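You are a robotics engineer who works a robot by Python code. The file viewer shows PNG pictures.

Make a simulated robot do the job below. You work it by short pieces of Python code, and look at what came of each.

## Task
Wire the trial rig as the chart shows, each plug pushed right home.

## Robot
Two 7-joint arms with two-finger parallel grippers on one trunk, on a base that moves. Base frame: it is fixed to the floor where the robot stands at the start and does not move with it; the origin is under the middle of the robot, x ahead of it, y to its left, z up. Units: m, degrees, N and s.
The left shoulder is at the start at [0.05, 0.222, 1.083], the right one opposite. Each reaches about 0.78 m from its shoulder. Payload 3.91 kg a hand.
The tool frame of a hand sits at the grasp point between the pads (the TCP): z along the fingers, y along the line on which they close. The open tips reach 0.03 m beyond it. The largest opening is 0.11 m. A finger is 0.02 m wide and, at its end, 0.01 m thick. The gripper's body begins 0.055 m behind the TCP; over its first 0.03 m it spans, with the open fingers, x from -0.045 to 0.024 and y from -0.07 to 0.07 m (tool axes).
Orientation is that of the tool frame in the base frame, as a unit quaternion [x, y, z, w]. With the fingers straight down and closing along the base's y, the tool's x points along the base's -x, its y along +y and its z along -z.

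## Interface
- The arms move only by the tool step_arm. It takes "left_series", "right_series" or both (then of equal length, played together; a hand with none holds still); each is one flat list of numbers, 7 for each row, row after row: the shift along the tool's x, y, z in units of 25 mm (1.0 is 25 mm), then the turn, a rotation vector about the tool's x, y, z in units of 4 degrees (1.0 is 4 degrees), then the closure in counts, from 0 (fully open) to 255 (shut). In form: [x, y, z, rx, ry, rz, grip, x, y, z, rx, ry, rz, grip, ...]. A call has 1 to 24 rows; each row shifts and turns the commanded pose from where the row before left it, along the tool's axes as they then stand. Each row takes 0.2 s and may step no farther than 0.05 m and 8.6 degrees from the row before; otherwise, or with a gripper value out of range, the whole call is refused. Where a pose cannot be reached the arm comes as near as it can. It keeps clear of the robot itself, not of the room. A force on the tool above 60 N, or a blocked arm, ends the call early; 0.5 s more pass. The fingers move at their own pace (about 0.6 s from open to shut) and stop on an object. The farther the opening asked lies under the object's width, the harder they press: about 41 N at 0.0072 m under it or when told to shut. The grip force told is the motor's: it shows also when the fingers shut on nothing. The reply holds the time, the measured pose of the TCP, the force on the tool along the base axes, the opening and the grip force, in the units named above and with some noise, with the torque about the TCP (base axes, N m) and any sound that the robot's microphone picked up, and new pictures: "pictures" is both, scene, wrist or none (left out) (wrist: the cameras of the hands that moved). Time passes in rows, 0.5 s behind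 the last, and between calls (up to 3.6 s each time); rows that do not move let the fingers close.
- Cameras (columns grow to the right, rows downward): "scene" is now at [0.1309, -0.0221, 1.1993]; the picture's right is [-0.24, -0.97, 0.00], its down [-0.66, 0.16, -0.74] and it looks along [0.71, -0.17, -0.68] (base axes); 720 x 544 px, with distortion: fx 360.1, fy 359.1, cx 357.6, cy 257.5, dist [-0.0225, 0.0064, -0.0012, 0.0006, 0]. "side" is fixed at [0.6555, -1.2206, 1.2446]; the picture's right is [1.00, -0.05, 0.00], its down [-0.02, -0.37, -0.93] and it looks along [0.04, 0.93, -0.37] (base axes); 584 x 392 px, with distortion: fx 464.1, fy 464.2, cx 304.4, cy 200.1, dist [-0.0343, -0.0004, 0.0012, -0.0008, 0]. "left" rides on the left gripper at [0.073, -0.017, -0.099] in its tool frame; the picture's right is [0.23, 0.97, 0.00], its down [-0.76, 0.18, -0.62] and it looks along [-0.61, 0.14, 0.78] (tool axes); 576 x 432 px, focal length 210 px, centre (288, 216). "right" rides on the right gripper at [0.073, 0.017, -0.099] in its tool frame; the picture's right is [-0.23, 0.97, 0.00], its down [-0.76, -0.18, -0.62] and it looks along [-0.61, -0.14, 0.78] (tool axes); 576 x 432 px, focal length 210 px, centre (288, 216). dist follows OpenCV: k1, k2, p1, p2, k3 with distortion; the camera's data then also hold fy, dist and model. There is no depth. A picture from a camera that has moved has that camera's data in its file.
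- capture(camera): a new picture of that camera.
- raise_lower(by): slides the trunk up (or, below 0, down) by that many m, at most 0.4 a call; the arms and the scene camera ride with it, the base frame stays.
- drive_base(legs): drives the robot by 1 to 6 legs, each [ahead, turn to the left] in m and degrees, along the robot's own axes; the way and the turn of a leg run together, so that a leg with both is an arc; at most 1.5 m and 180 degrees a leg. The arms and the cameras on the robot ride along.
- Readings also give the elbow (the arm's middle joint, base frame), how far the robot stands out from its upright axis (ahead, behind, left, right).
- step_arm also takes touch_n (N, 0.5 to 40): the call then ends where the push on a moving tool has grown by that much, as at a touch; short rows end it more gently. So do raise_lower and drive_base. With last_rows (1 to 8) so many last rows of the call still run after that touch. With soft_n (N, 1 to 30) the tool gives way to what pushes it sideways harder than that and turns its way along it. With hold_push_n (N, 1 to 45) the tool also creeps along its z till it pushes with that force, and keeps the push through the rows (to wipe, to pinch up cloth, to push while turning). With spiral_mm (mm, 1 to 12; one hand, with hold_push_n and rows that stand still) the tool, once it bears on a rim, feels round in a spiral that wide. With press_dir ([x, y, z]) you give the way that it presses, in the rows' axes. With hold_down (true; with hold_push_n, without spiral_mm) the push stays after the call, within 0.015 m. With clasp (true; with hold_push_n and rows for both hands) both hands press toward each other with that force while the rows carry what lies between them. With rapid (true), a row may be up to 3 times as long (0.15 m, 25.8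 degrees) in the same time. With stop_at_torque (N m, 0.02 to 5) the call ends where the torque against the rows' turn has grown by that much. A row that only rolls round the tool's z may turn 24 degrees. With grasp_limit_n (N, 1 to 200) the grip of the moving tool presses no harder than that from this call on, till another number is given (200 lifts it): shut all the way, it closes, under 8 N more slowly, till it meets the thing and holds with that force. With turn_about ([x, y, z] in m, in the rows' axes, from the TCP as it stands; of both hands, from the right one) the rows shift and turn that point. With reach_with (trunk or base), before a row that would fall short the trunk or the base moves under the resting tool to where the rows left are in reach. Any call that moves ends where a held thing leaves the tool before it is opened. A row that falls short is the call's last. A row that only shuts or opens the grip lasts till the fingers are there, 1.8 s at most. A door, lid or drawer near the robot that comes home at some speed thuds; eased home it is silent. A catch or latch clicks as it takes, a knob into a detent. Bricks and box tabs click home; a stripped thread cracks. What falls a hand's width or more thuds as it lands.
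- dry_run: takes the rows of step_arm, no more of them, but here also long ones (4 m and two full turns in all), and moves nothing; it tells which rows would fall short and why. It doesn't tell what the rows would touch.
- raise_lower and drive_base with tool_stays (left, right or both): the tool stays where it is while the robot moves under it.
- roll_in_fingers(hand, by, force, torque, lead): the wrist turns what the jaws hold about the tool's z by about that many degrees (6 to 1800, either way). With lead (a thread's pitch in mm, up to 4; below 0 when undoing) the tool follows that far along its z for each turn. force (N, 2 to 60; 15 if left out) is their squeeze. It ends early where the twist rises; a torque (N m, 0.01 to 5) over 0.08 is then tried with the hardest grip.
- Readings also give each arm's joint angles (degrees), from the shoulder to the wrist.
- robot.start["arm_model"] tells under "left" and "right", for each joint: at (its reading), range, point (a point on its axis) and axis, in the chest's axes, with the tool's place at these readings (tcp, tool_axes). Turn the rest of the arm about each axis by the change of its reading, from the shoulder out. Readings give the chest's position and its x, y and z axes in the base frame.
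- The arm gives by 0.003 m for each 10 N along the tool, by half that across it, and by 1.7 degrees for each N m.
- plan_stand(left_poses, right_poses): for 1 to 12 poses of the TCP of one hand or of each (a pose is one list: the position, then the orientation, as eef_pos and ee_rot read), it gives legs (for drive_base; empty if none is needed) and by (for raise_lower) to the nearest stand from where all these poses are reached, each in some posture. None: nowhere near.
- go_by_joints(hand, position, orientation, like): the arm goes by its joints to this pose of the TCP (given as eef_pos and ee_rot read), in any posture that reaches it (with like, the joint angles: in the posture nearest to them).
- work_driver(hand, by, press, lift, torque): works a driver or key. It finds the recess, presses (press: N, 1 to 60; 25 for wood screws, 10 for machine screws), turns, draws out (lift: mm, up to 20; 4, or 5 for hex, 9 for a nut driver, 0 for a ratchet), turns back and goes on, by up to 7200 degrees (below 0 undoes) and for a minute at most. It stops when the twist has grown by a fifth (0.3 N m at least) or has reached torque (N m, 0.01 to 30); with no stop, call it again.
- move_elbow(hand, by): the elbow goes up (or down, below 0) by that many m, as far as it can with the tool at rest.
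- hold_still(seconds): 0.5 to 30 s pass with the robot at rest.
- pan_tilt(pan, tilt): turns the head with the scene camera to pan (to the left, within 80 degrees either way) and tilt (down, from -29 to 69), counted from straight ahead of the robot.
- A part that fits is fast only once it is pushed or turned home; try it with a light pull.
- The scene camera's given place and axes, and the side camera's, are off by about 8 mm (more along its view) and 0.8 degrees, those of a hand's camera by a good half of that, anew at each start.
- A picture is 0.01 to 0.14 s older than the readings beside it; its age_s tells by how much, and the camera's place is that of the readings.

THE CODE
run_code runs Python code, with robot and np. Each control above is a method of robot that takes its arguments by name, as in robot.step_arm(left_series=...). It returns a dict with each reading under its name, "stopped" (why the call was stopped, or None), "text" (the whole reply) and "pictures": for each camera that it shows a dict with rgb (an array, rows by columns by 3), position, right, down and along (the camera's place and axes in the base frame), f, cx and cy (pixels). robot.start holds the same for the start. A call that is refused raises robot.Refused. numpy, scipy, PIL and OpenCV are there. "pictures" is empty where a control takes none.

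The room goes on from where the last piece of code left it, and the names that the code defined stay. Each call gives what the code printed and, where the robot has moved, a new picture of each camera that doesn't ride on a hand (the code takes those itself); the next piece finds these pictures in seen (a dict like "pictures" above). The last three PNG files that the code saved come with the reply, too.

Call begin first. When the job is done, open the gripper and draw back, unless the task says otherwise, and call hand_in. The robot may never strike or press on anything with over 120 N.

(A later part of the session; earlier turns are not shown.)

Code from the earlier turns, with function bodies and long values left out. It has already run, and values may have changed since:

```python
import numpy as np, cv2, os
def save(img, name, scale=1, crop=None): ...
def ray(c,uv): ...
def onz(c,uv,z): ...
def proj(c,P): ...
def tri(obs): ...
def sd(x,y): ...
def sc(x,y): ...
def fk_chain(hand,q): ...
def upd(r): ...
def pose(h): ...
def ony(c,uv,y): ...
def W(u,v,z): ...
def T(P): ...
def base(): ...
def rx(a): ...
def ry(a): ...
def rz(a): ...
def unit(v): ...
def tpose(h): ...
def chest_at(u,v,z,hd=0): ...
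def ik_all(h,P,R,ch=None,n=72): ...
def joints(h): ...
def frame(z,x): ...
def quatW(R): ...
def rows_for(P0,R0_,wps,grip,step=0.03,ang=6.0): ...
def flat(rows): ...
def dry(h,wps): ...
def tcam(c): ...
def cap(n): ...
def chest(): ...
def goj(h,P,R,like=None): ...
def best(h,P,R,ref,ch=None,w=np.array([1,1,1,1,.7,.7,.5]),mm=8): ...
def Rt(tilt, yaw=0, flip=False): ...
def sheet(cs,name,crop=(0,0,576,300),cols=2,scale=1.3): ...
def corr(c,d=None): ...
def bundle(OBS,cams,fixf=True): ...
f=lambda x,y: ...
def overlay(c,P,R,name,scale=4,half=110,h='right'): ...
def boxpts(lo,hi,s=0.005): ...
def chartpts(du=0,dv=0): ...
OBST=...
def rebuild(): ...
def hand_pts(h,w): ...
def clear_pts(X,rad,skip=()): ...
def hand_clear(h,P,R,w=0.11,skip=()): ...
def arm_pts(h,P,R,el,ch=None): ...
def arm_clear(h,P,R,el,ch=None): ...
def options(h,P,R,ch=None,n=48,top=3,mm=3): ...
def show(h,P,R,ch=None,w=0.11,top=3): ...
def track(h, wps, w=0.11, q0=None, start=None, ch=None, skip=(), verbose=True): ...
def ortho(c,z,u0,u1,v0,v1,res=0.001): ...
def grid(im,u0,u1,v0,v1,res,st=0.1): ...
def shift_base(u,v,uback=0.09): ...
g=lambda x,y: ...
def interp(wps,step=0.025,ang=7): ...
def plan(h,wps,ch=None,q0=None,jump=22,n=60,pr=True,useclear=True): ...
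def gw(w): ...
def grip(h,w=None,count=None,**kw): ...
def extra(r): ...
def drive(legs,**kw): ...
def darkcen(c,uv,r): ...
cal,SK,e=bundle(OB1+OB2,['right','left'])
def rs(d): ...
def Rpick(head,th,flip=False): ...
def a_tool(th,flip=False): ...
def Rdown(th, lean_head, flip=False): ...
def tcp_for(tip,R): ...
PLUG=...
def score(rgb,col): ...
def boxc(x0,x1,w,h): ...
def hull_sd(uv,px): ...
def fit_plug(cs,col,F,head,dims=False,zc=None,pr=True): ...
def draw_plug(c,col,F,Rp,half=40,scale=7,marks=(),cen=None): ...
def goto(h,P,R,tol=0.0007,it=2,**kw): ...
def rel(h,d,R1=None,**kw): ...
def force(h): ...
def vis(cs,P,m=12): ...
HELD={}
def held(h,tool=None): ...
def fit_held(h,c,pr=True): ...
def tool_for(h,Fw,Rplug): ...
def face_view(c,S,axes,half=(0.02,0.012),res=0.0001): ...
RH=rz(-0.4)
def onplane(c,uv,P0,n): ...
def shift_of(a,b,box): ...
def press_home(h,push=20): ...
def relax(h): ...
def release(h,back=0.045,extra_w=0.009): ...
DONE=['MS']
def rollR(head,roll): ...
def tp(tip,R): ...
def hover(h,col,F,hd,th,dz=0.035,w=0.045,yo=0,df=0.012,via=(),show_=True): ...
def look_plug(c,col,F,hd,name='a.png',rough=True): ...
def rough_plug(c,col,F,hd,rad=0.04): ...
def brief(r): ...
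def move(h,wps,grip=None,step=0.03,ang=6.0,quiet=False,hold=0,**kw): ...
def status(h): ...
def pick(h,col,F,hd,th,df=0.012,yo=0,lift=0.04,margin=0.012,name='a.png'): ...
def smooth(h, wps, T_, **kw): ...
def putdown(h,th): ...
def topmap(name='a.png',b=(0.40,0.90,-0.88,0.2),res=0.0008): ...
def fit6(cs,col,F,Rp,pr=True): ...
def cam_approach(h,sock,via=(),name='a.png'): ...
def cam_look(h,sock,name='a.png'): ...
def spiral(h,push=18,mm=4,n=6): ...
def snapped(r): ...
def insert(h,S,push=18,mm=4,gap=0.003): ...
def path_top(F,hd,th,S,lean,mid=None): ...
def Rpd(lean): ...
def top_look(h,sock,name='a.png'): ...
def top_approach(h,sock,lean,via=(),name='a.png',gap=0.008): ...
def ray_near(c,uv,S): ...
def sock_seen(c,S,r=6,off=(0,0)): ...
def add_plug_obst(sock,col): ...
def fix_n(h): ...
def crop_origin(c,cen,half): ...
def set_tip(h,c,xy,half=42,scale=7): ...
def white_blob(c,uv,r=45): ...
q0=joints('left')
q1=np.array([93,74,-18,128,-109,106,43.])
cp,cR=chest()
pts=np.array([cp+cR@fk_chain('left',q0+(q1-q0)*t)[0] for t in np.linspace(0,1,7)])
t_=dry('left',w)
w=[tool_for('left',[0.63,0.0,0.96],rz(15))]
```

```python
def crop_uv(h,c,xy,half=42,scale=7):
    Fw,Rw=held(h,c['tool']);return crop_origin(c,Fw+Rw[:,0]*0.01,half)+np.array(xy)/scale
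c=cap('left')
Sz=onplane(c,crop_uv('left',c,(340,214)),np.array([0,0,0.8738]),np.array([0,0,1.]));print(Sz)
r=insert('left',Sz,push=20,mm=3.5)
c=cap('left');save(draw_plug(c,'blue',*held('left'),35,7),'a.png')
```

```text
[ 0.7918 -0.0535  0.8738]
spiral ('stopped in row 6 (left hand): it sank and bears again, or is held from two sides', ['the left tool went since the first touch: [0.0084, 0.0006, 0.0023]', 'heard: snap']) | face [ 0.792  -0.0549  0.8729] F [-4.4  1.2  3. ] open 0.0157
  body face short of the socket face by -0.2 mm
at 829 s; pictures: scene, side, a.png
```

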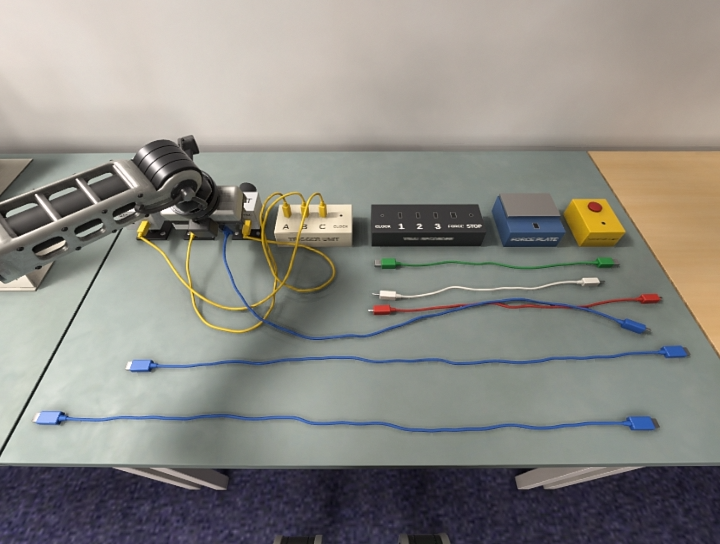

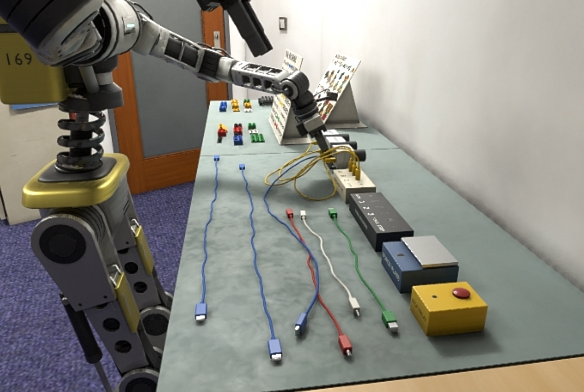

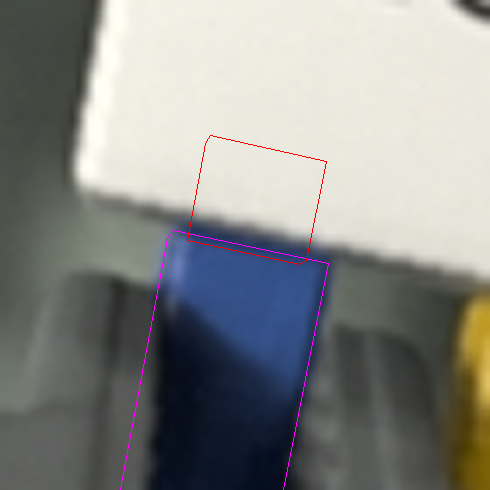

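```python
release('left',extra_w=0.008);DONE.append('RD');add_plug_obst('RD','blue')
move('left',[tp([0.68,0.02,1.02],Rt(30,10))],grip=gw(0.045))
s=cap('scene')
F2,hd2=rough_plug(s,'blue',onz(corr(s),(132,365),0.826),90);F1,hd1=rough_plug(s,'blue',onz(corr(s),(42,417),0.826),90);print(F2,hd2,F1,hd1)
def path_cam(F,hd,th,sock):
    Ra=Rt(th,hd);Rb=Rt(th,0);tipg=np.array(F)-0.012*rz(hd)[:,0];S=SK[sock]
    return [tp(tipg+[0.03,0,0.12],Ra),tp(tipg,Ra),tp(tipg+[0.02,0,0.05],Ra),tp([0.66,S[1]+0.04,0.93],Rt(th,50)),tp(S+[-0.07,0,0.03],Rb),tp(S+[-0.012,0,0],Rb)]
for th in (30,40):
    plan('left',path_cam(F2,hd2,th,'LD'));plan('left',path_cam(F1,hd1,th,'MD'))
```

```text
grip left 0.0235 0.0 [0.5 0.3 0.2]
left P=[0.663 0.019 1.045] z=[ 0.48  0.09 -0.87] F=[-0.1  0.2  1.1] open=0.0447 q=[  61   70  -61  123 -123   81   60] el=[0.37 0.21 1.18]
[0.5371 0.055  0.8245] 89.12064454280153 [0.4623 0.1562 0.8245] 87.59802491588795
  plan cost 14.1 margin 6 arm (0.1565255888325765, 'table') start [  72.   60.  -90.  123. -120.  109.  152.] end [  76.   61. -103.   75. -103.   36.   23.]
  plan cost 13.5 margin 6 arm (0.1565255888325765, 'table') start [ -12.   74.   -4.  134.   43. -109.  -53.] end [  51.   54.  -65.   86.   51.  -55. -145.]
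  plan cost 17.0 margin 10 arm (0.13452977748617512, 'table') start [  92.   50. -117.  121.   65. -105.  -17.] end [  80.   64. -114.   81.   58.  -21. -135.]
  plan cost 11.5 margin 8 arm (0.13452977748617512, 'table') start [  59.   81.  -87.  135.   43. -107.  -36.] end [  66.   59.  -94.   92.   39.  -38. -120.]
at 835 s; pictures: scene, side
```

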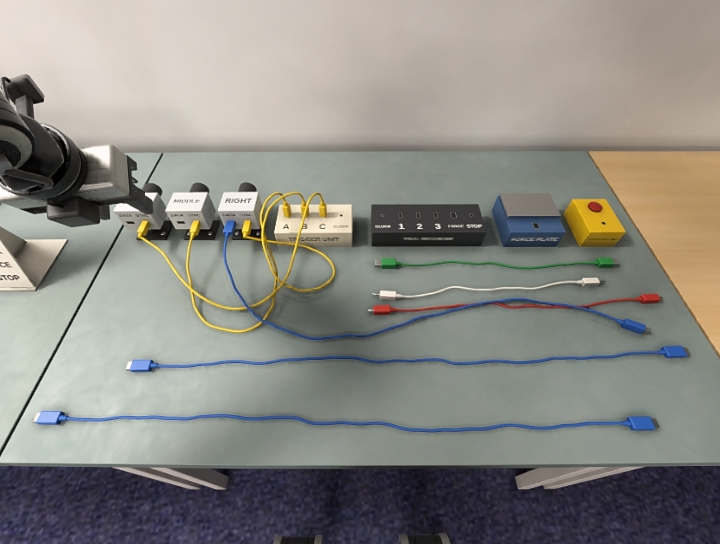

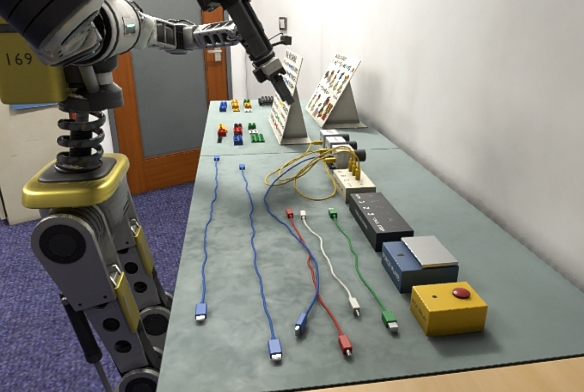

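```python
th=36
Pq,Rq=tp([0.62,0.04,1.0],Rt(28,55))
b=best('left',Pq,Rq,[85,60,-100,125,60,-95,-50]);print(b)
goj('left',Pq,Rq,b[0])
c=hover('left','blue',F2,hd2,th,df=0.0135)
F,hd=look_plug(c,'blue',F2,hd2,name=None)
pick('left','blue',F,hd,th,df=0.0135);fix_n('left')
```

```text
(array([ 90.6302,  65.4155, -99.0587, 126.4084,  60.043 , -95.5204, -63.7863]), array([0.4044, 0.1953, 1.2309]), np.float64(17.591644857277558))
goj None [] left P=[0.612 0.029 1.025] z=[ 0.27  0.39 -0.88] F=[ 0.1 -0.8 -0.1] open=0.0447 q=[ 87  65 -95 126  60 -97 -65] el=[0.4  0.2  1.22]
  track hand 0.035 table arm 0.181 table margin 8 jump 7 q [  59.   54.  -95.  119.   46. -107.  -21.]
left P=[0.538 0.024 0.886] z=[ 0.01  0.58 -0.81] F=[-0.1 -0.4  0. ] open=0.0447 q=[  68   54 -105  120   50 -104  -17] el=[0.44 0.16 1.15]
plug blue [0.5382 0.0586 0.8245] head 90.8 rms 0.122 
  ! stopped in row 9 (left hand): touch []
  touch at 0.8202 [-0.4 -0.1  0.3]
plug blue [0.5384 0.0576 0.8245] head 91.1 rms 0.156 
grip left 0.0156 40.9 [ 0.6 -0.2 -0.2]
held shift along,side (mm) [0.9 0.8] rms 0.094
  in tool [ 0.0097 -0.0008  0.0411]
  n fix mm -0.2
at 850 s; pictures: scene, side, a.png
```

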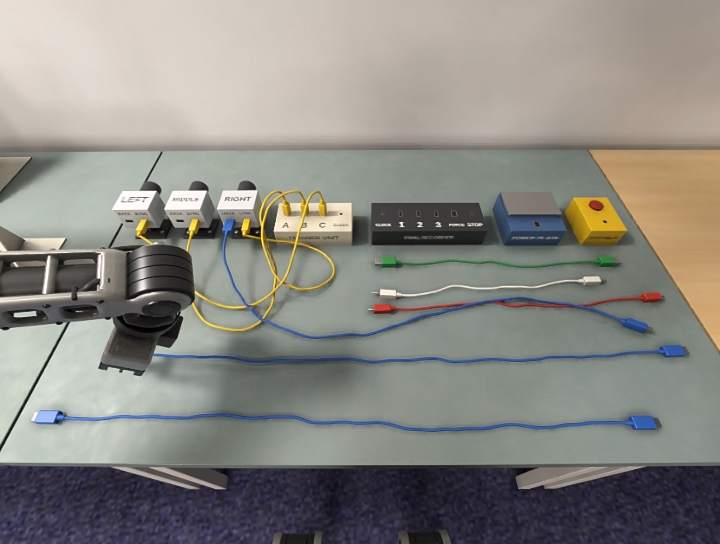

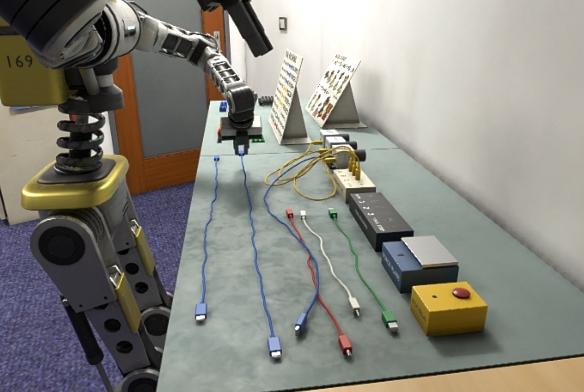

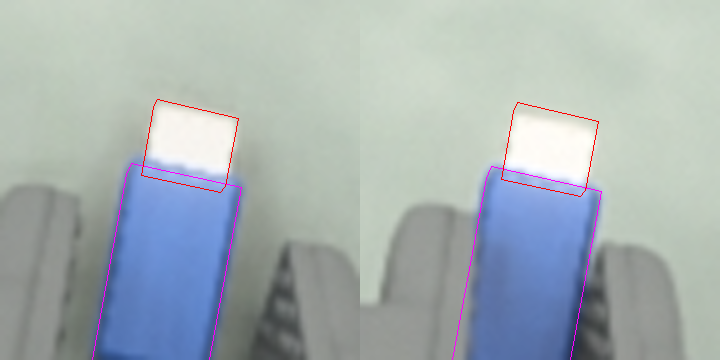

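```python
def slot_center(c,S):
    # darkest slot-shaped patch near the nominal place, in the plane of the face
    res=0.0002;cc=corr(c);xs=np.arange(-0.014,0.014,res);ys=np.arange(-0.012,0.012,res);X,Y=np.meshgrid(xs,ys)
    uv=(proj(cc,S+X.ravel()[:,None]*[0,1,0]+Y.ravel()[:,None]*[0,0,1])-0.5).astype(np.float32)
    g_=cv2.remap(c['rgb'].mean(2).astype(np.float32),uv[:,0].reshape(X.shape),uv[:,1].reshape(X.shape),cv2.INTER_CUBIC)
    sc_=cv2.blur(g_,(65,25));out=cv2.blur(g_,(81,61))
    m=(sc_-out);m[(np.abs(X)>0.004)|(np.abs(Y)>0.006)]=1e9;j,i=np.unravel_index(m.argmin(),m.shape)
    return proj(cc,S+[0,xs[i],ys[j]])[0]
def cam_look(h,sock,name='a.png'):
    H=HELD[h];col=H['col'];tl=PLUG[col]['tl'];S=SK[sock].copy();S[0]-=0.0015;S[2]=0.8737
    c=cap(h);H['F']=fit_held(h,c);Fw,Rw=held(h)
    Sz=onplane(c,slot_center(c,S),S,np.array([0,0,1.]))
    tip=Fw+Rw[:,0]*tl;print('socket',Sz,'nominal',S,'tip',tip,'axis',Rw[:,0].round(3))
    if name: save(draw_plug(c,col,Fw,Rw,42,6,marks=[Sz],cen=Fw+Rw[:,0]*0.01),name)
    return Sz
w=[tool_for('left',[0.56,0.235,0.90],rz(85)),tool_for('left',[0.64,0.20,0.92],rz(45))]
tr=track('left',w,w=0.016);assert tr[0][0]>0.02;move('left',w,step=0.015,quiet=True)
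Sz=cam_approach('left','LD',[tool_for('left',[0.71,0.145,0.91],rz(10))])
```

```text
track hand 0.047 table arm 0.193 table margin 11 jump 6 q [ 106.   83. -133.  116.   39.  -63.  -83.]
  track hand 0.007 pLS arm 0.196 table margin 27 jump 12 q [  75.   68. -103.   86.   63.  -30. -145.]
left P=[0.743 0.137 0.897] z=[ 0.59 -0.01 -0.81] F=[ 0.2  0.5 -0.3] open=0.0156 q=[  79   68 -109   86   64  -28 -143] el=[0.39 0.2  1.19]
held shift along,side (mm) [ 1.6 -2. ] rms 0.075
socket [0.7942 0.1365 0.8737] nominal [0.7943 0.1367 0.8737] tip [0.787  0.1357 0.8696] axis [ 1.    -0.009  0.   ]
at 857 s; pictures: scene, side, a.png
```

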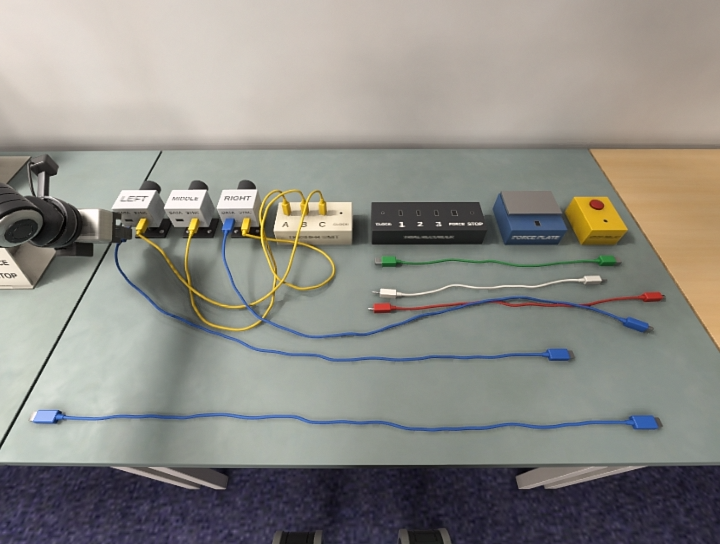

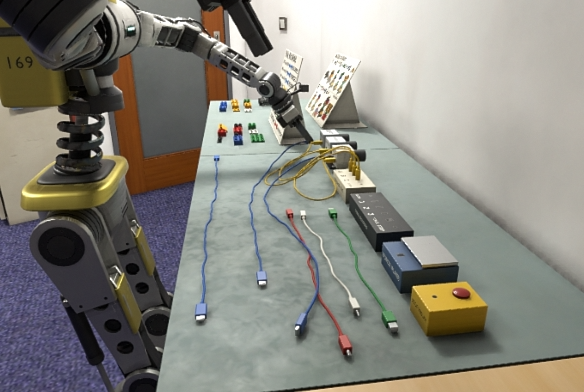

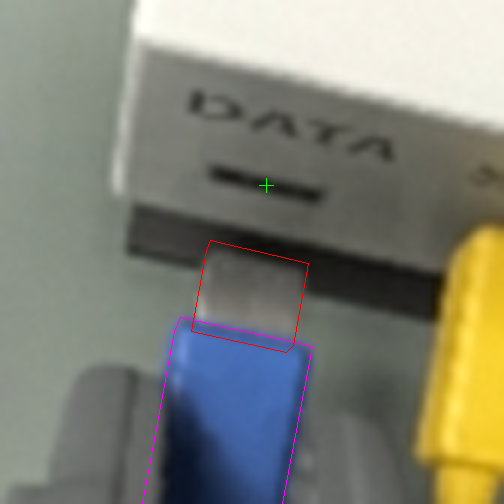

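```python
r=insert('left',Sz-[0,0,0.0005],push=20,mm=3.5)
assert snapped(r)
c=cap('left');save(draw_plug(c,'blue',*held('left'),35,5),'b.png')
release('left',extra_w=0.008);DONE.append('LD');add_plug_obst('LD','blue')
th=36
c=hover('left','blue',F1,hd1,th,df=0.0135,via=[tp([0.66,0.16,0.97],Rt(th,40)),tp([0.52,0.16,0.92],Rt(th,80))])
F,hd=look_plug(c,'blue',F1,hd1,name=None)
pick('left','blue',F,hd,th,df=0.0135,name=None);fix_n('left')
```

```text
spiral ('stopped in row 6 (left hand): it sank and bears again, or is held from two sides', ['the left tool went since the first touch: [0.0084, 0.0008, 0.0025]', 'heard: snap']) | face [0.7937 0.1342 0.8739] F [-4.1  0.3  1.2] open 0.0156
  body face short of the socket face by 0.5 mm
grip left 0.024 0.1 [ 0.7 -0.8  0.4]
  track hand 0.035 table arm 0.181 table margin 13 jump 13 q [ 34.  80. -76. 131.  33. -97. -32.]
left P=[0.46  0.125 0.887] z=[ 0.03  0.59 -0.81] F=[ 1.  -0.2  0.1] open=0.0449 q=[  65   79 -112  130   35  -92  -27] el=[0.33 0.22 1.19]
plug blue [0.4618 0.1609 0.8245] head 89.5 rms 0.136 
  ! stopped in row 9 (left hand): touch []
  touch at 0.8206 [-0.2  0.3  0.9]
plug blue [0.4618 0.1596 0.8245] head 89.7 rms 0.164 
grip left 0.0158 41.6 [ 0.2  1.3 -1.2]
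held shift along,side (mm) [ 0.7 -0.8] rms 0.123
  in tool [0.0099 0.0008 0.041 ]
  n fix mm 0.0
at 878 s; pictures: scene, side, b.png
```

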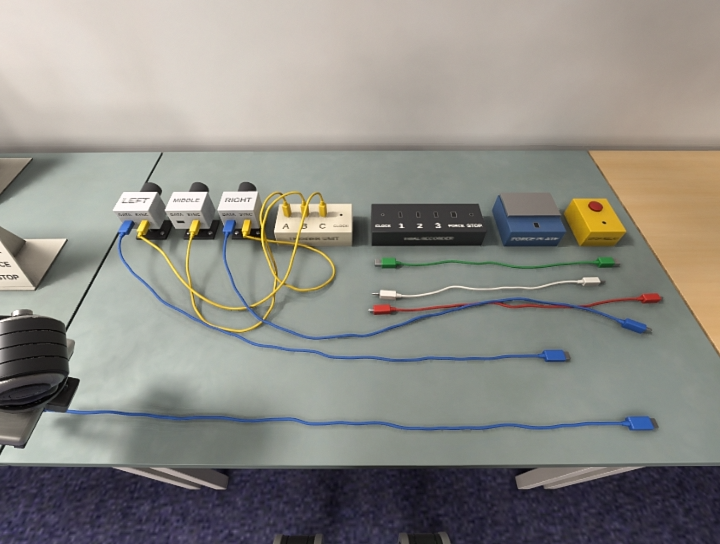

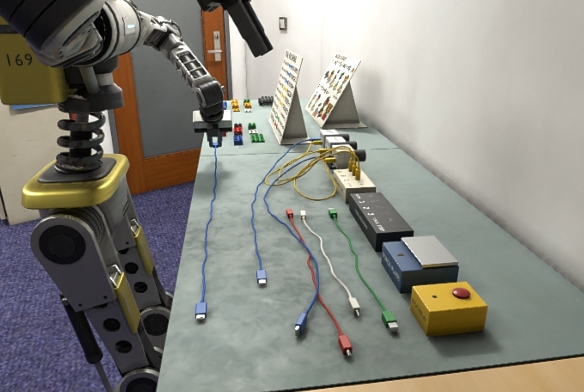

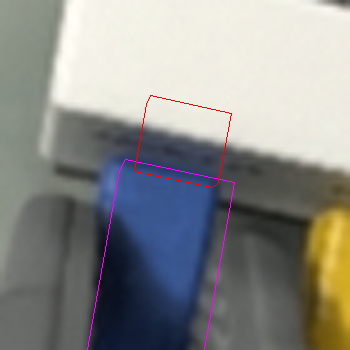

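```python
w=[tool_for('left',[0.48,0.245,0.885],rz(85)),tool_for('left',[0.58,0.16,0.91],rz(60)),tool_for('left',[0.665,0.06,0.925],rz(25))]
tr=track('left',w,w=0.016);t_=dry('left',w);print(t_);assert tr[0][0]>0.02 and t_.startswith('every');move('left',w,step=0.015,quiet=True)
Sz=cam_approach('left','MD',[tool_for('left',[0.72,0.045,0.91],rz(3))])
```

```text
track hand 0.047 table arm 0.193 table margin 14 jump 59 q [  20.   65.  -37.  125.   28.  -81. -106.]
every row is in reach
  track hand 0.009 pMS arm 0.196 table margin 22 jump 7 q [  73.   62. -101.   96.   45.  -40. -122.]
left P=[0.743 0.044 0.9  ] z=[ 0.59 -0.   -0.81] F=[-0.2  0.8  0.2] open=0.0158 q=[  75   61 -104   95   45  -39 -120] el=[0.42 0.19 1.18]
held shift along,side (mm) [2.5 2.1] rms 0.08
socket [0.7936 0.0415 0.8737] nominal [0.7933 0.0416 0.8737] tip [0.7877 0.0448 0.8724] axis [ 1.    -0.003 -0.003]
at 886 s; pictures: scene, side, a.png
```

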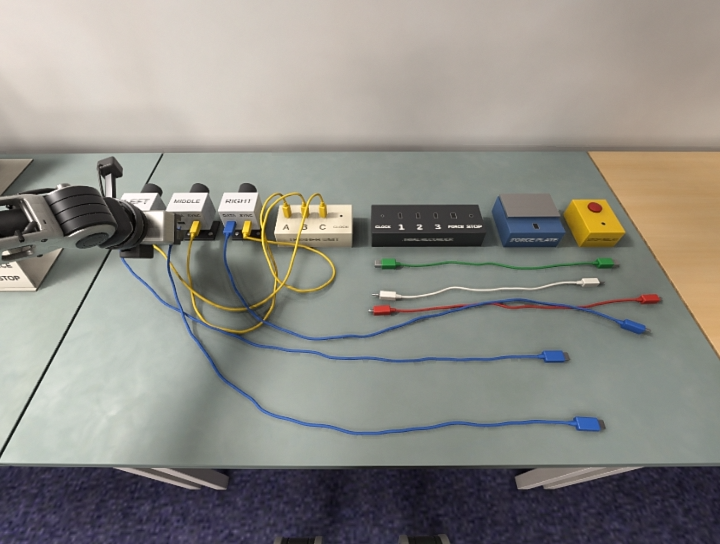

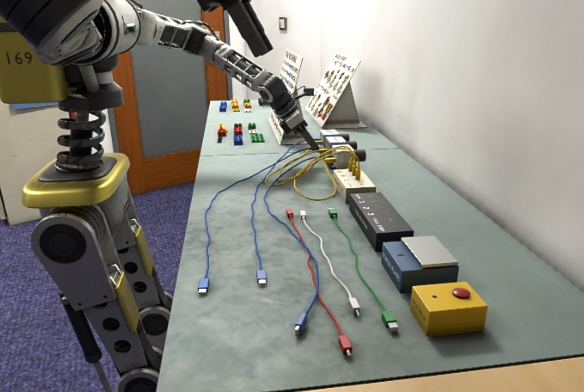

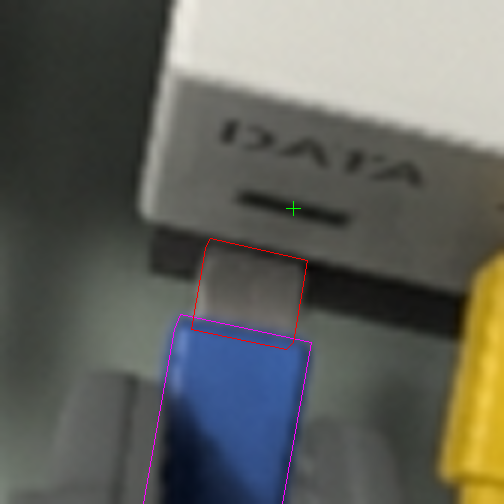

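```python
r=insert('left',Sz,push=20,mm=3.5)
assert snapped(r)
release('left',extra_w=0.008);DONE.append('MD');add_plug_obst('MD','blue')
move('left',[tp([0.74,0.03,0.97],Rt(35,0))],grip=gw(0.11),hold=2,quiet=True)
c=cap('left');save(c,'b.png',2.5,(80,20,500,250))
move('left',[tp([0.66,0.10,1.14],Rt(30,10))],grip=gw(0.03),quiet=True)
drive([[0.25-base()[0][0],-base()[1]]])
r=upd(robot.raise_lower(by=1.187-chest()[0][2]))
s=cap('scene');print(onz(corr(s),(380,315),0.83));print(status('right'))
F,hd=np.array([0.662,-0.325,0.8265]),90
for th in (50,):
  for lean in (30,50,70):
    Ra=Rt(th,90);tipg=F-0.012*rz(90)[:,0];H_=Rt(th,0).T;S=SK['TCLK']
    for nm,mid in (('ccw',[rz(150)@ry(45),rz(lean+180)@ry(90)]),('cw',[rz(20)@ry(30),rz(-70)@ry(70),rz(lean+180)@ry(90)])):
        w=[tp(tipg+[0,0,0.05],Ra),tp(tipg,Ra),tp(tipg+[0.01,0,0.15],Ra)]+[tp([0.69,-0.31,1.02],m@H_.T) for m in mid]+[tp(S+[0,0,0.06],Rdown(th,lean)),tp(S+[0,0,0.012],Rdown(th,lean))]
        print(lean,nm,end='');plan('right',w,useclear=False)
```

```text
spiral ('stopped in row 6 (left hand): it sank and bears again, or is held from two sides', ['the left tool went since the first touch: [0.0082, 0.0012, 0.0026]', 'heard: snap']) | face [0.7939 0.0428 0.8738] F [-3.8 -0.1  0.7] open 0.0158
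  body face short of the socket face by -0.3 mm
grip left 0.0237 0.1 [-0.6  0.5 -1.4]
drive None [] (array([ 0.247 , -0.2922]), 0.0) [0.462, 0.293, 0.577, 0.571]
[ 0.6294 -0.3204  0.83  ]
right P=[ 0.584 -0.594  1.179] z=[ 0.46 -0.17 -0.87] F=[ 0.7  0.2 -0.6] open=0.0209 q=[ 114   77  -74  136   93 -108 -104] el=[ 0.38 -0.8   1.23]
30 ccw  plan cost 12.5 margin 17 arm None start [ 72.  48. -99. 102. 119. -35. 117.] end [ 74.  17. -96.  84.  44. -50.  53.]
30 cw  broken at 42 [ 0.6817 -0.3196  1.0452]
50 ccw  plan cost 13.5 margin 21 arm None start [ 72.  48. -99. 102. 119. -35. 117.] end [ 76.  20. -97.  79.  67. -37.  17.]
50 cw  plan cost 34.3 margin 1 arm None start [ 35.  41. -49. 102. -90.  62. -54.] end [  33.   -6.  -21.   79. -156.   76.  155.]
70 ccw  plan cost 15.5 margin 18 arm None start [ 72.  48. -99. 102. 119. -35. 117.] end [ 73.  19. -91.  67.  97. -42. -31.]
70 cw  plan cost 26.0 margin 6 arm None start [ 35.  41. -49. 102. -90.  62. -54.] end [  43.    1.  -28.   67. -132.   76.  137.]
at 900 s; pictures: scene, side, b.png
```

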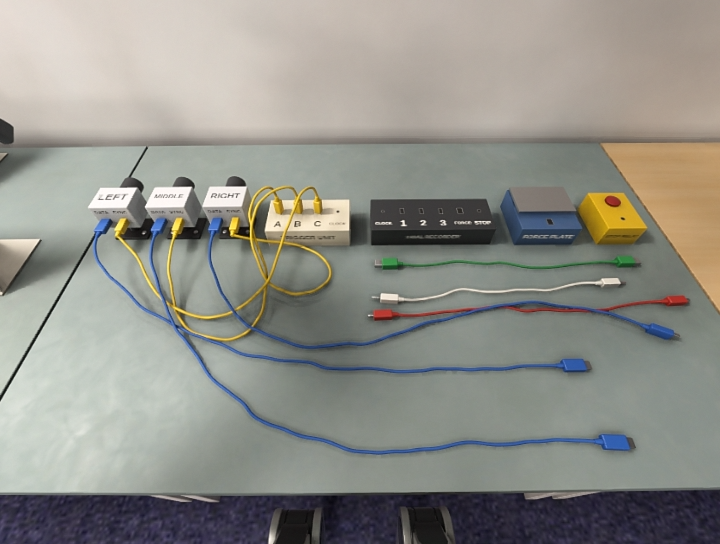

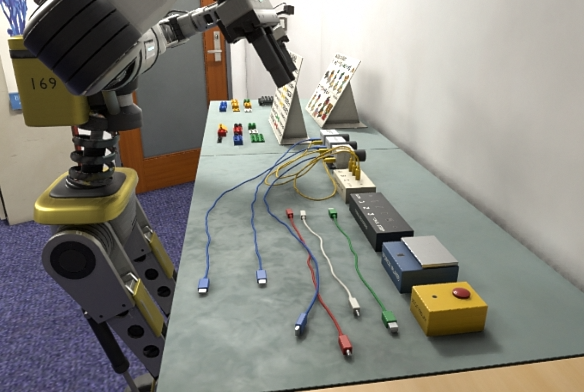

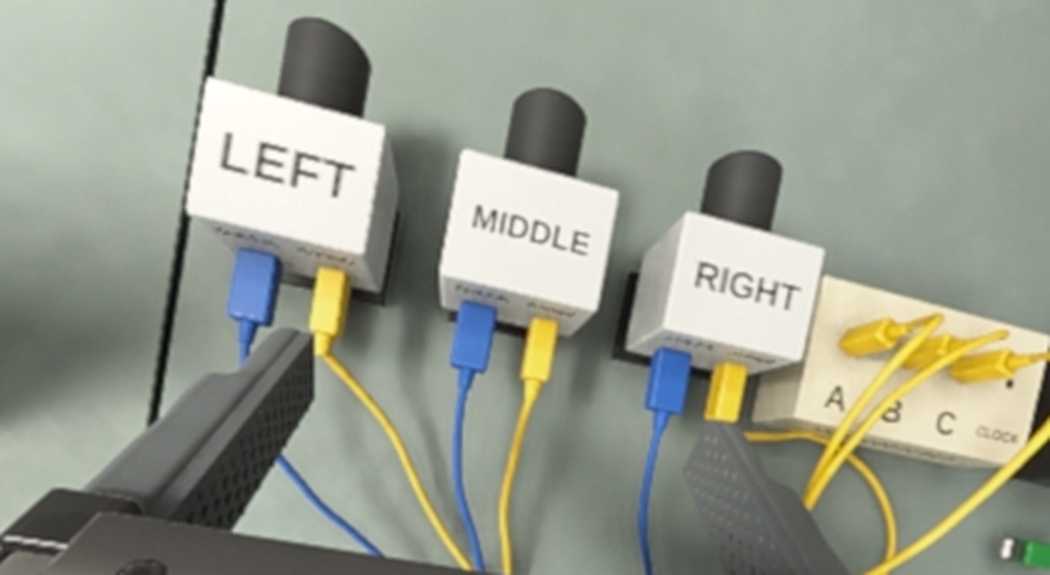

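```python
th=50
Pq,Rq=tp([0.66,-0.40,0.98],Rt(45,90))
b=best('right',Pq,Rq,[80,55,-99,115,110,-45,110]);print(b)
goj('right',Pq,Rq,b[0])
c=hover('right','white',F,hd,th,w=0.05)
F,hd=look_plug(c,'white',F,hd,rough=True)
```

```text
(array([ 84.4741,  60.7094, -93.3987, 110.4132, 119.9446, -51.5394, 125.6133]), array([ 0.4615, -0.7621,  1.1712]), np.float64(33.58679054214825))
goj None [] right P=[ 0.66  -0.42   1.001] z=[-0.    0.71 -0.71] F=[-1.   0.2  0.4] open=0.0209 q=[ 79  60 -88 110 117 -54 127] el=[ 0.46 -0.76  1.16]
  track hand 0.035 table arm 0.146 table margin 35 jump 4 q [ 59.  48. -85. 100. 110. -41. 119.]
right P=[ 0.662 -0.36   0.883] z=[ 0.01  0.77 -0.64] F=[ 0.4 -0.2 -0.4] open=0.0496 q=[ 65  48 -93 101 114 -37 118] el=[ 0.49 -0.72  1.1 ]
plug white [ 0.6636 -0.3244  0.8265] head 85.0 rms 0.221
at 907 s; pictures: scene, side, a.png
```

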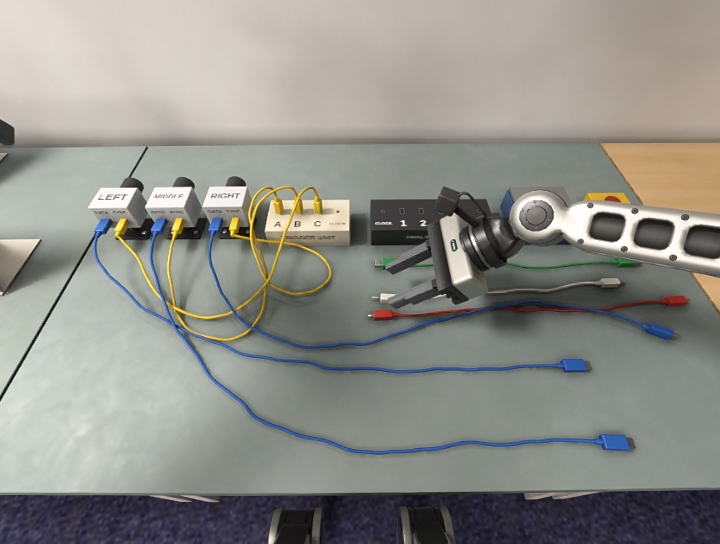

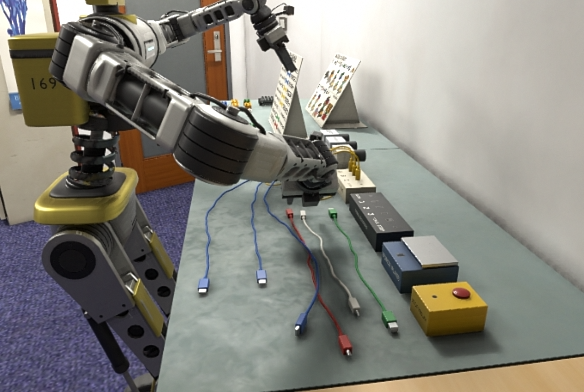

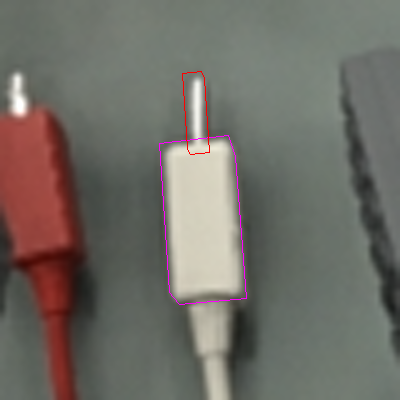

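```python
pick('right','white',F,hd,th,margin=0.008,df=0.013);fix_n('right')
w=[tool_for('right',[0.665,-0.23,0.96],rz(90)),tool_for('right',[0.667,-0.225,1.03],rz(95))]
tr=track('right',w,w=0.012);move('right',w,step=0.015)
```

```text
! stopped in row 8 (right hand): touch []
  touch at 0.8202 [-0.7  1.7  1.8]
plug white [ 0.6647 -0.3239  0.8265] head 85.5 rms 0.277 
grip right 0.0107 41.6 [0.1 0.5 0.8]
held shift along,side (mm) [ 0.2 -1. ] rms 0.188
  in tool [0.0071 0.001  0.0423]
  n fix mm 0.4
  track hand 0.056 table arm 0.168 table margin 26 jump 4 q [ 86.  35. -87. 102. 115. -48. 142.]
right P=[ 0.67  -0.261  1.051] z=[-0.07  0.77 -0.64] F=[-0.1 -0.4  0.3] open=0.0107 q=[ 86  35 -89 102 115 -47 141] el=[ 0.55 -0.66  1.17]
at 918 s; pictures: scene, side, a.png
```

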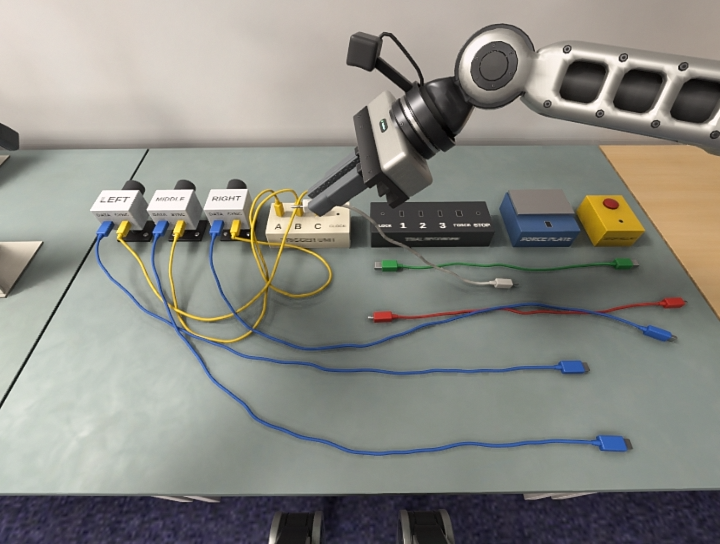

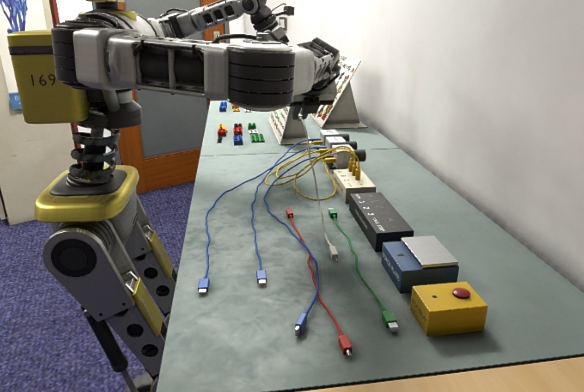

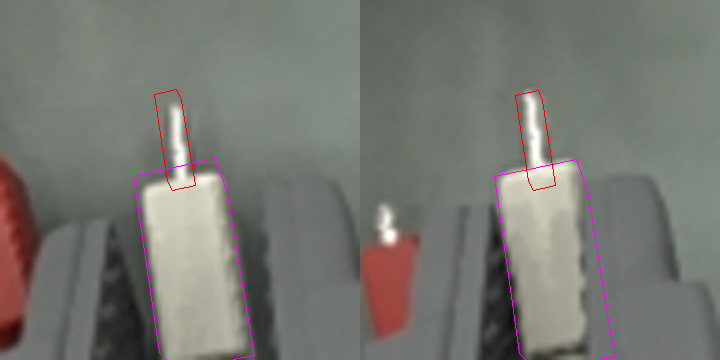

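```python
OBST.pop('arcs');rebuild()
lean=50
w=[tool_for('right',[0.672,-0.235,1.01],rz(150)@ry(45)),tool_for('right',[0.685,-0.24,0.99],Rpd(lean))]
tr=track('right',w,w=0.012);move('right',w,step=0.015,ang=5)
s=cap('scene');save(s,'b.png',3,(280,170,560,340))
_fh=fit_held
def top_look(h,sock,name='a.png',fit=False):
    H=HELD[h];col=H['col'];tl=PLUG[col]['tl'];S=SK[sock].copy()
    c=cap(h)
    if fit: H['F']=fit_held(h,c)
    Fw,Rw=held(h);tip=Fw+Rw[:,0]*tl;print('nominal',S,'tip',tip,'axis',Rw[:,0].round(3))
    if name: save(draw_plug(c,col,Fw,Rw,42,7,marks=[S],cen=Fw+Rw[:,0]*0.01),name)
    return c
def top_approach(h,sock,lean,via=(),name='a.png',gap=0.008,high=0.06,fit=False):
    H=HELD[h];col=H['col'];tl=PLUG[col]['tl'];S=SK[sock].copy()
    wps=list(via)+[tool_for(h,S+[0,0,tl+high],Rpd(lean)),tool_for(h,S+[0,0,tl+gap],Rpd(lean))]
    tr=track(h,wps,w=PLUG[col]['W']);t_=dry(h,wps);print(t_);assert tr is not None and tr[0][0]>0.004 and t_.startswith('every')
    r=move(h,wps[:-1],step=0.02,ang=5,quiet=True)
    move(h,wps[-1:],step=0.01,hold=2)
    return top_look(h,sock,name,fit)
c=top_approach('right','TCLK',lean,[tool_for('right',[0.75,-0.256,0.92],Rpd(lean))],high=0.022)
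```

```text
track hand 0.157 pC arm 0.303 table margin 26 jump 5 q [ 110.   24. -115.  118.   62.  -41.   61.]
right P=[ 0.669 -0.259  1.028] z=[ 0.41  0.49 -0.77] F=[ 0.1 -0.4  0.4] open=0.0107 q=[ 100   28 -104  119   61  -49   55] el=[ 0.57 -0.63  1.23]
  track hand 0.015 pC arm 0.209 table margin 28 jump 6 q [  85.   21. -106.   82.   73.  -33.   21.]
every row is in reach
right P=[ 0.806 -0.274  0.92 ] z=[ 0.42  0.49 -0.77] F=[ 0.1  0.3 -0.2] open=0.0107 q=[  88   20 -111   82   75  -30   24] el=[ 0.59 -0.59  1.18]
nominal [ 0.82   -0.2555  0.8627] tip [ 0.8199 -0.2561  0.8688] axis [-0.     0.002 -1.   ]
at 929 s; pictures: scene, side, b.png, a.png
```

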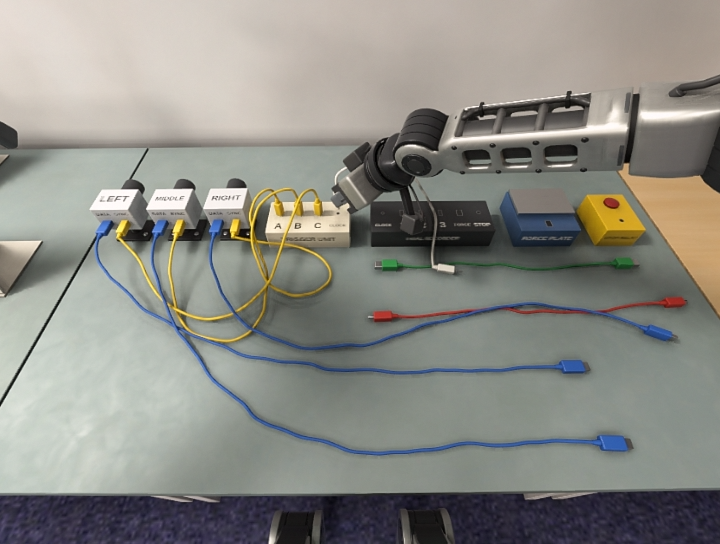

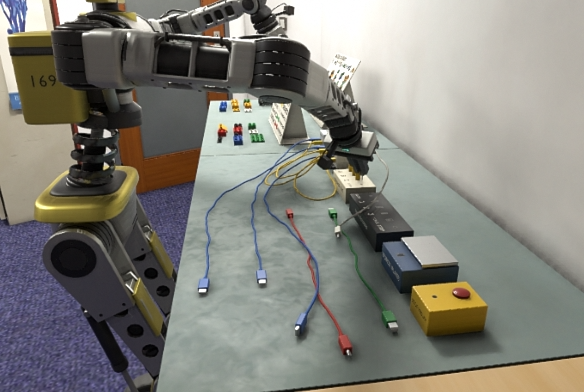

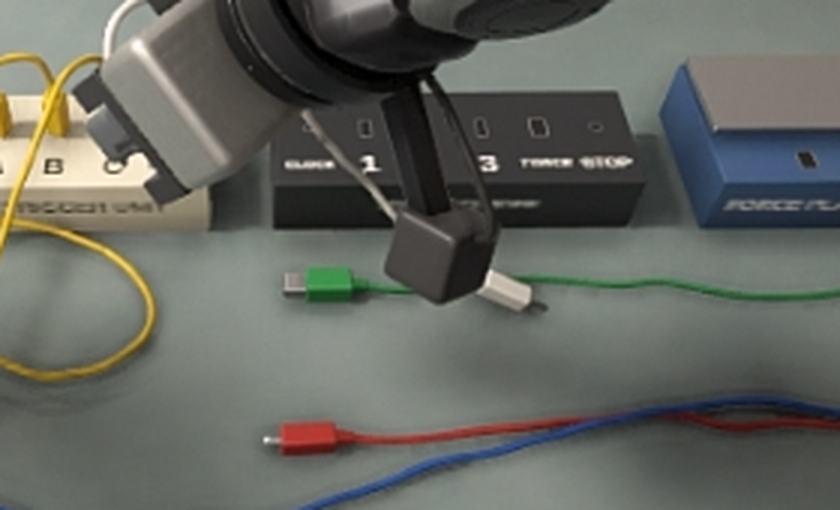

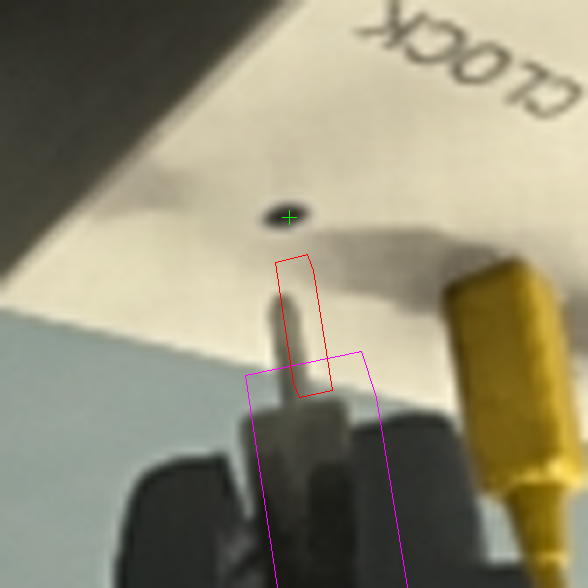

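```python
H0={k:(v.copy() if hasattr(v,'copy') else v) for k,v in HELD['right'].items()}
set_tip('right',c,(281,297))
Rw=held('right')[1]
rel('right',Rw[:,1]*0.006)
r=rel('right',[0,0,-0.018],step=0.001,touch_n=4.5)
c=top_look('right','TCLK');print(force('right'))
```

```text
tip moved [ 2.3 -0.5  2.6] in tool [ 0.0045 -0.0011  0.0413]
  ! stopped in row 14 (right hand): touch []
nominal [ 0.82   -0.2555  0.8627] tip [ 0.8272 -0.261   0.8617] axis [ 0.004 -0.    -1.   ]
[-0.6301 -0.2301  0.9   ]
at 933 s; pictures: scene, side, a.png
```

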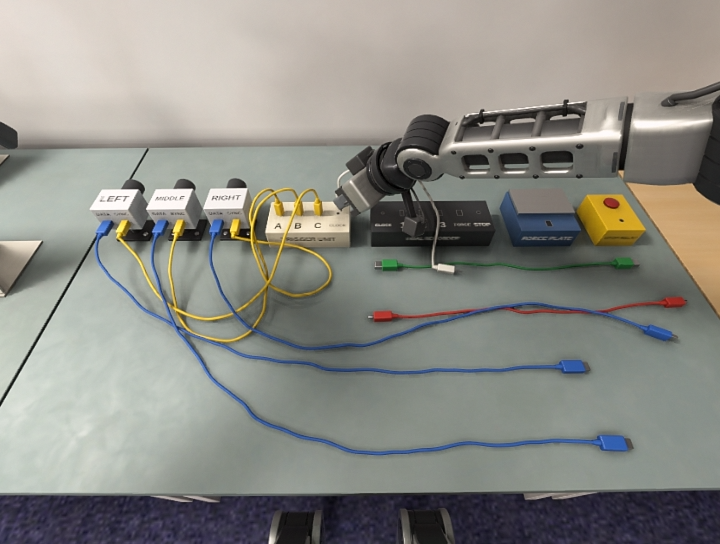

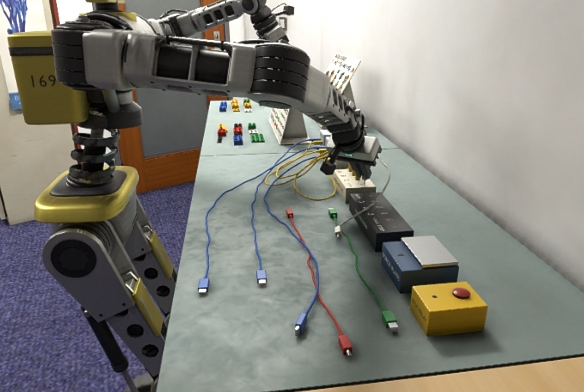

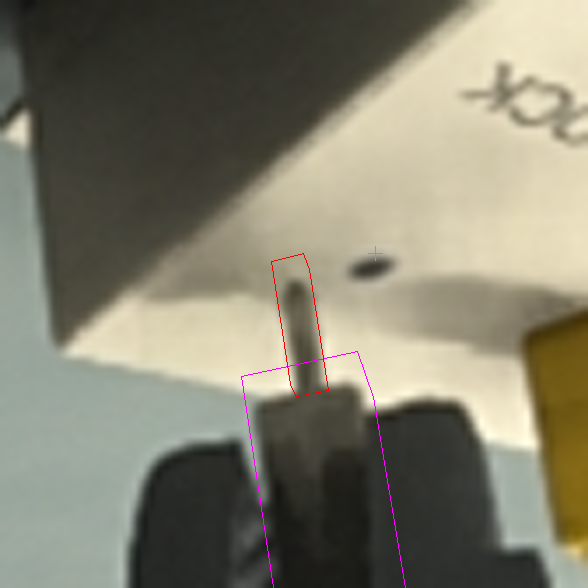

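```python
n_=np.array([0,0,1.]);Z0=np.array([0,0,0.8635])
tipw=onplane(c,crop_uv('right',c,(294,283)),Z0,n_);Sw=onplane(c,crop_uv('right',c,(372,267)),Z0,n_);print(tipw,Sw)
P,R=c['tool'];H=HELD['right'];H['F']=R.T@(tipw-P)-H['R'][:,0]*PLUG['white']['tl'];print(H['F'],H0['F'])
rel('right',[0,0,0.003]);rel('right',Sw-tipw)
r=spiral('right',18,4)
c=cap('right');save(draw_plug(c,'white',*held('right'),42,6),'a.png')
```

```text
[ 0.8276 -0.2606  0.8635] [ 0.8213 -0.255   0.8635]
[ 0.0029 -0.0011  0.0403] [0.007  0.001  0.0426]
spiral ('stopped in row 6 (right hand): it sank and bears again, or is held from two sides', ['the right tool went since the first touch: [-0.0005, -0.0013, -0.0068]', 'heard: snap']) | face [ 0.8219 -0.2562  0.8642] F [-1.8 -0.9  0.5] open 0.0107
at 938 s; pictures: scene, side, a.png
```

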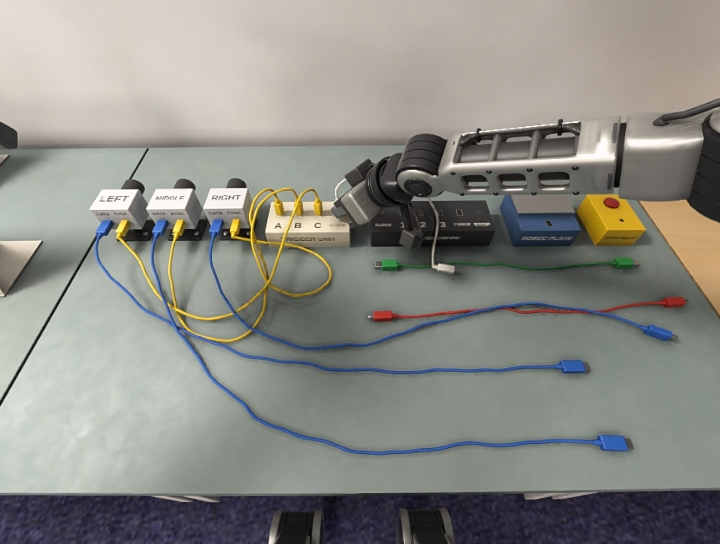

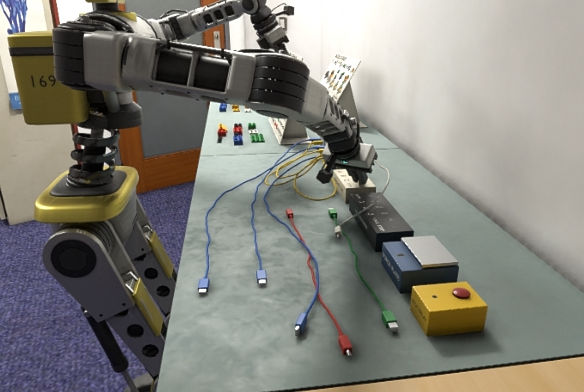

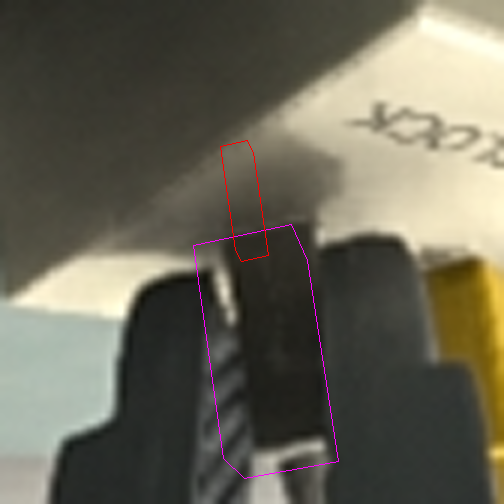

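```python
release('right');DONE.append('TCLK');add_plug_obst('TCLK','white')
c=cap('right');save(c,'b.png',3,(190,60,390,220))
P,R=tpose('right')
move('right',[(P-0.06*R[:,2],None)],step=0.012,touch_n=6,quiet=True)
move('right',[tp([0.70,-0.45,1.04],Rdown(50,60))],quiet=True)
w=[tp([0.70,-0.47,0.95],Rt(25,-100))];track('right',w,w=0.06)
move('right',w,grip=gw(0.08),hold=3)
c=cap('right');save(c,'a.png',3,(130,20,450,250))
```

```text
grip right 0.0206 0.1 [-0.  -0.3 -0.3]
  track hand 0.089 rec arm 0.291 table margin 25 jump 5 q [ 105.   21. -120.   91.   98.  -90.  -16.]
right P=[ 0.705 -0.458  0.976] z=[-0.07 -0.42 -0.91] F=[-0.3 -0.8 -0.3] open=0.0802 q=[ 105   22 -118   90   97  -92  -17] el=[ 0.57 -0.61  1.25]
at 952 s; pictures: scene, side, b.png, a.png
```

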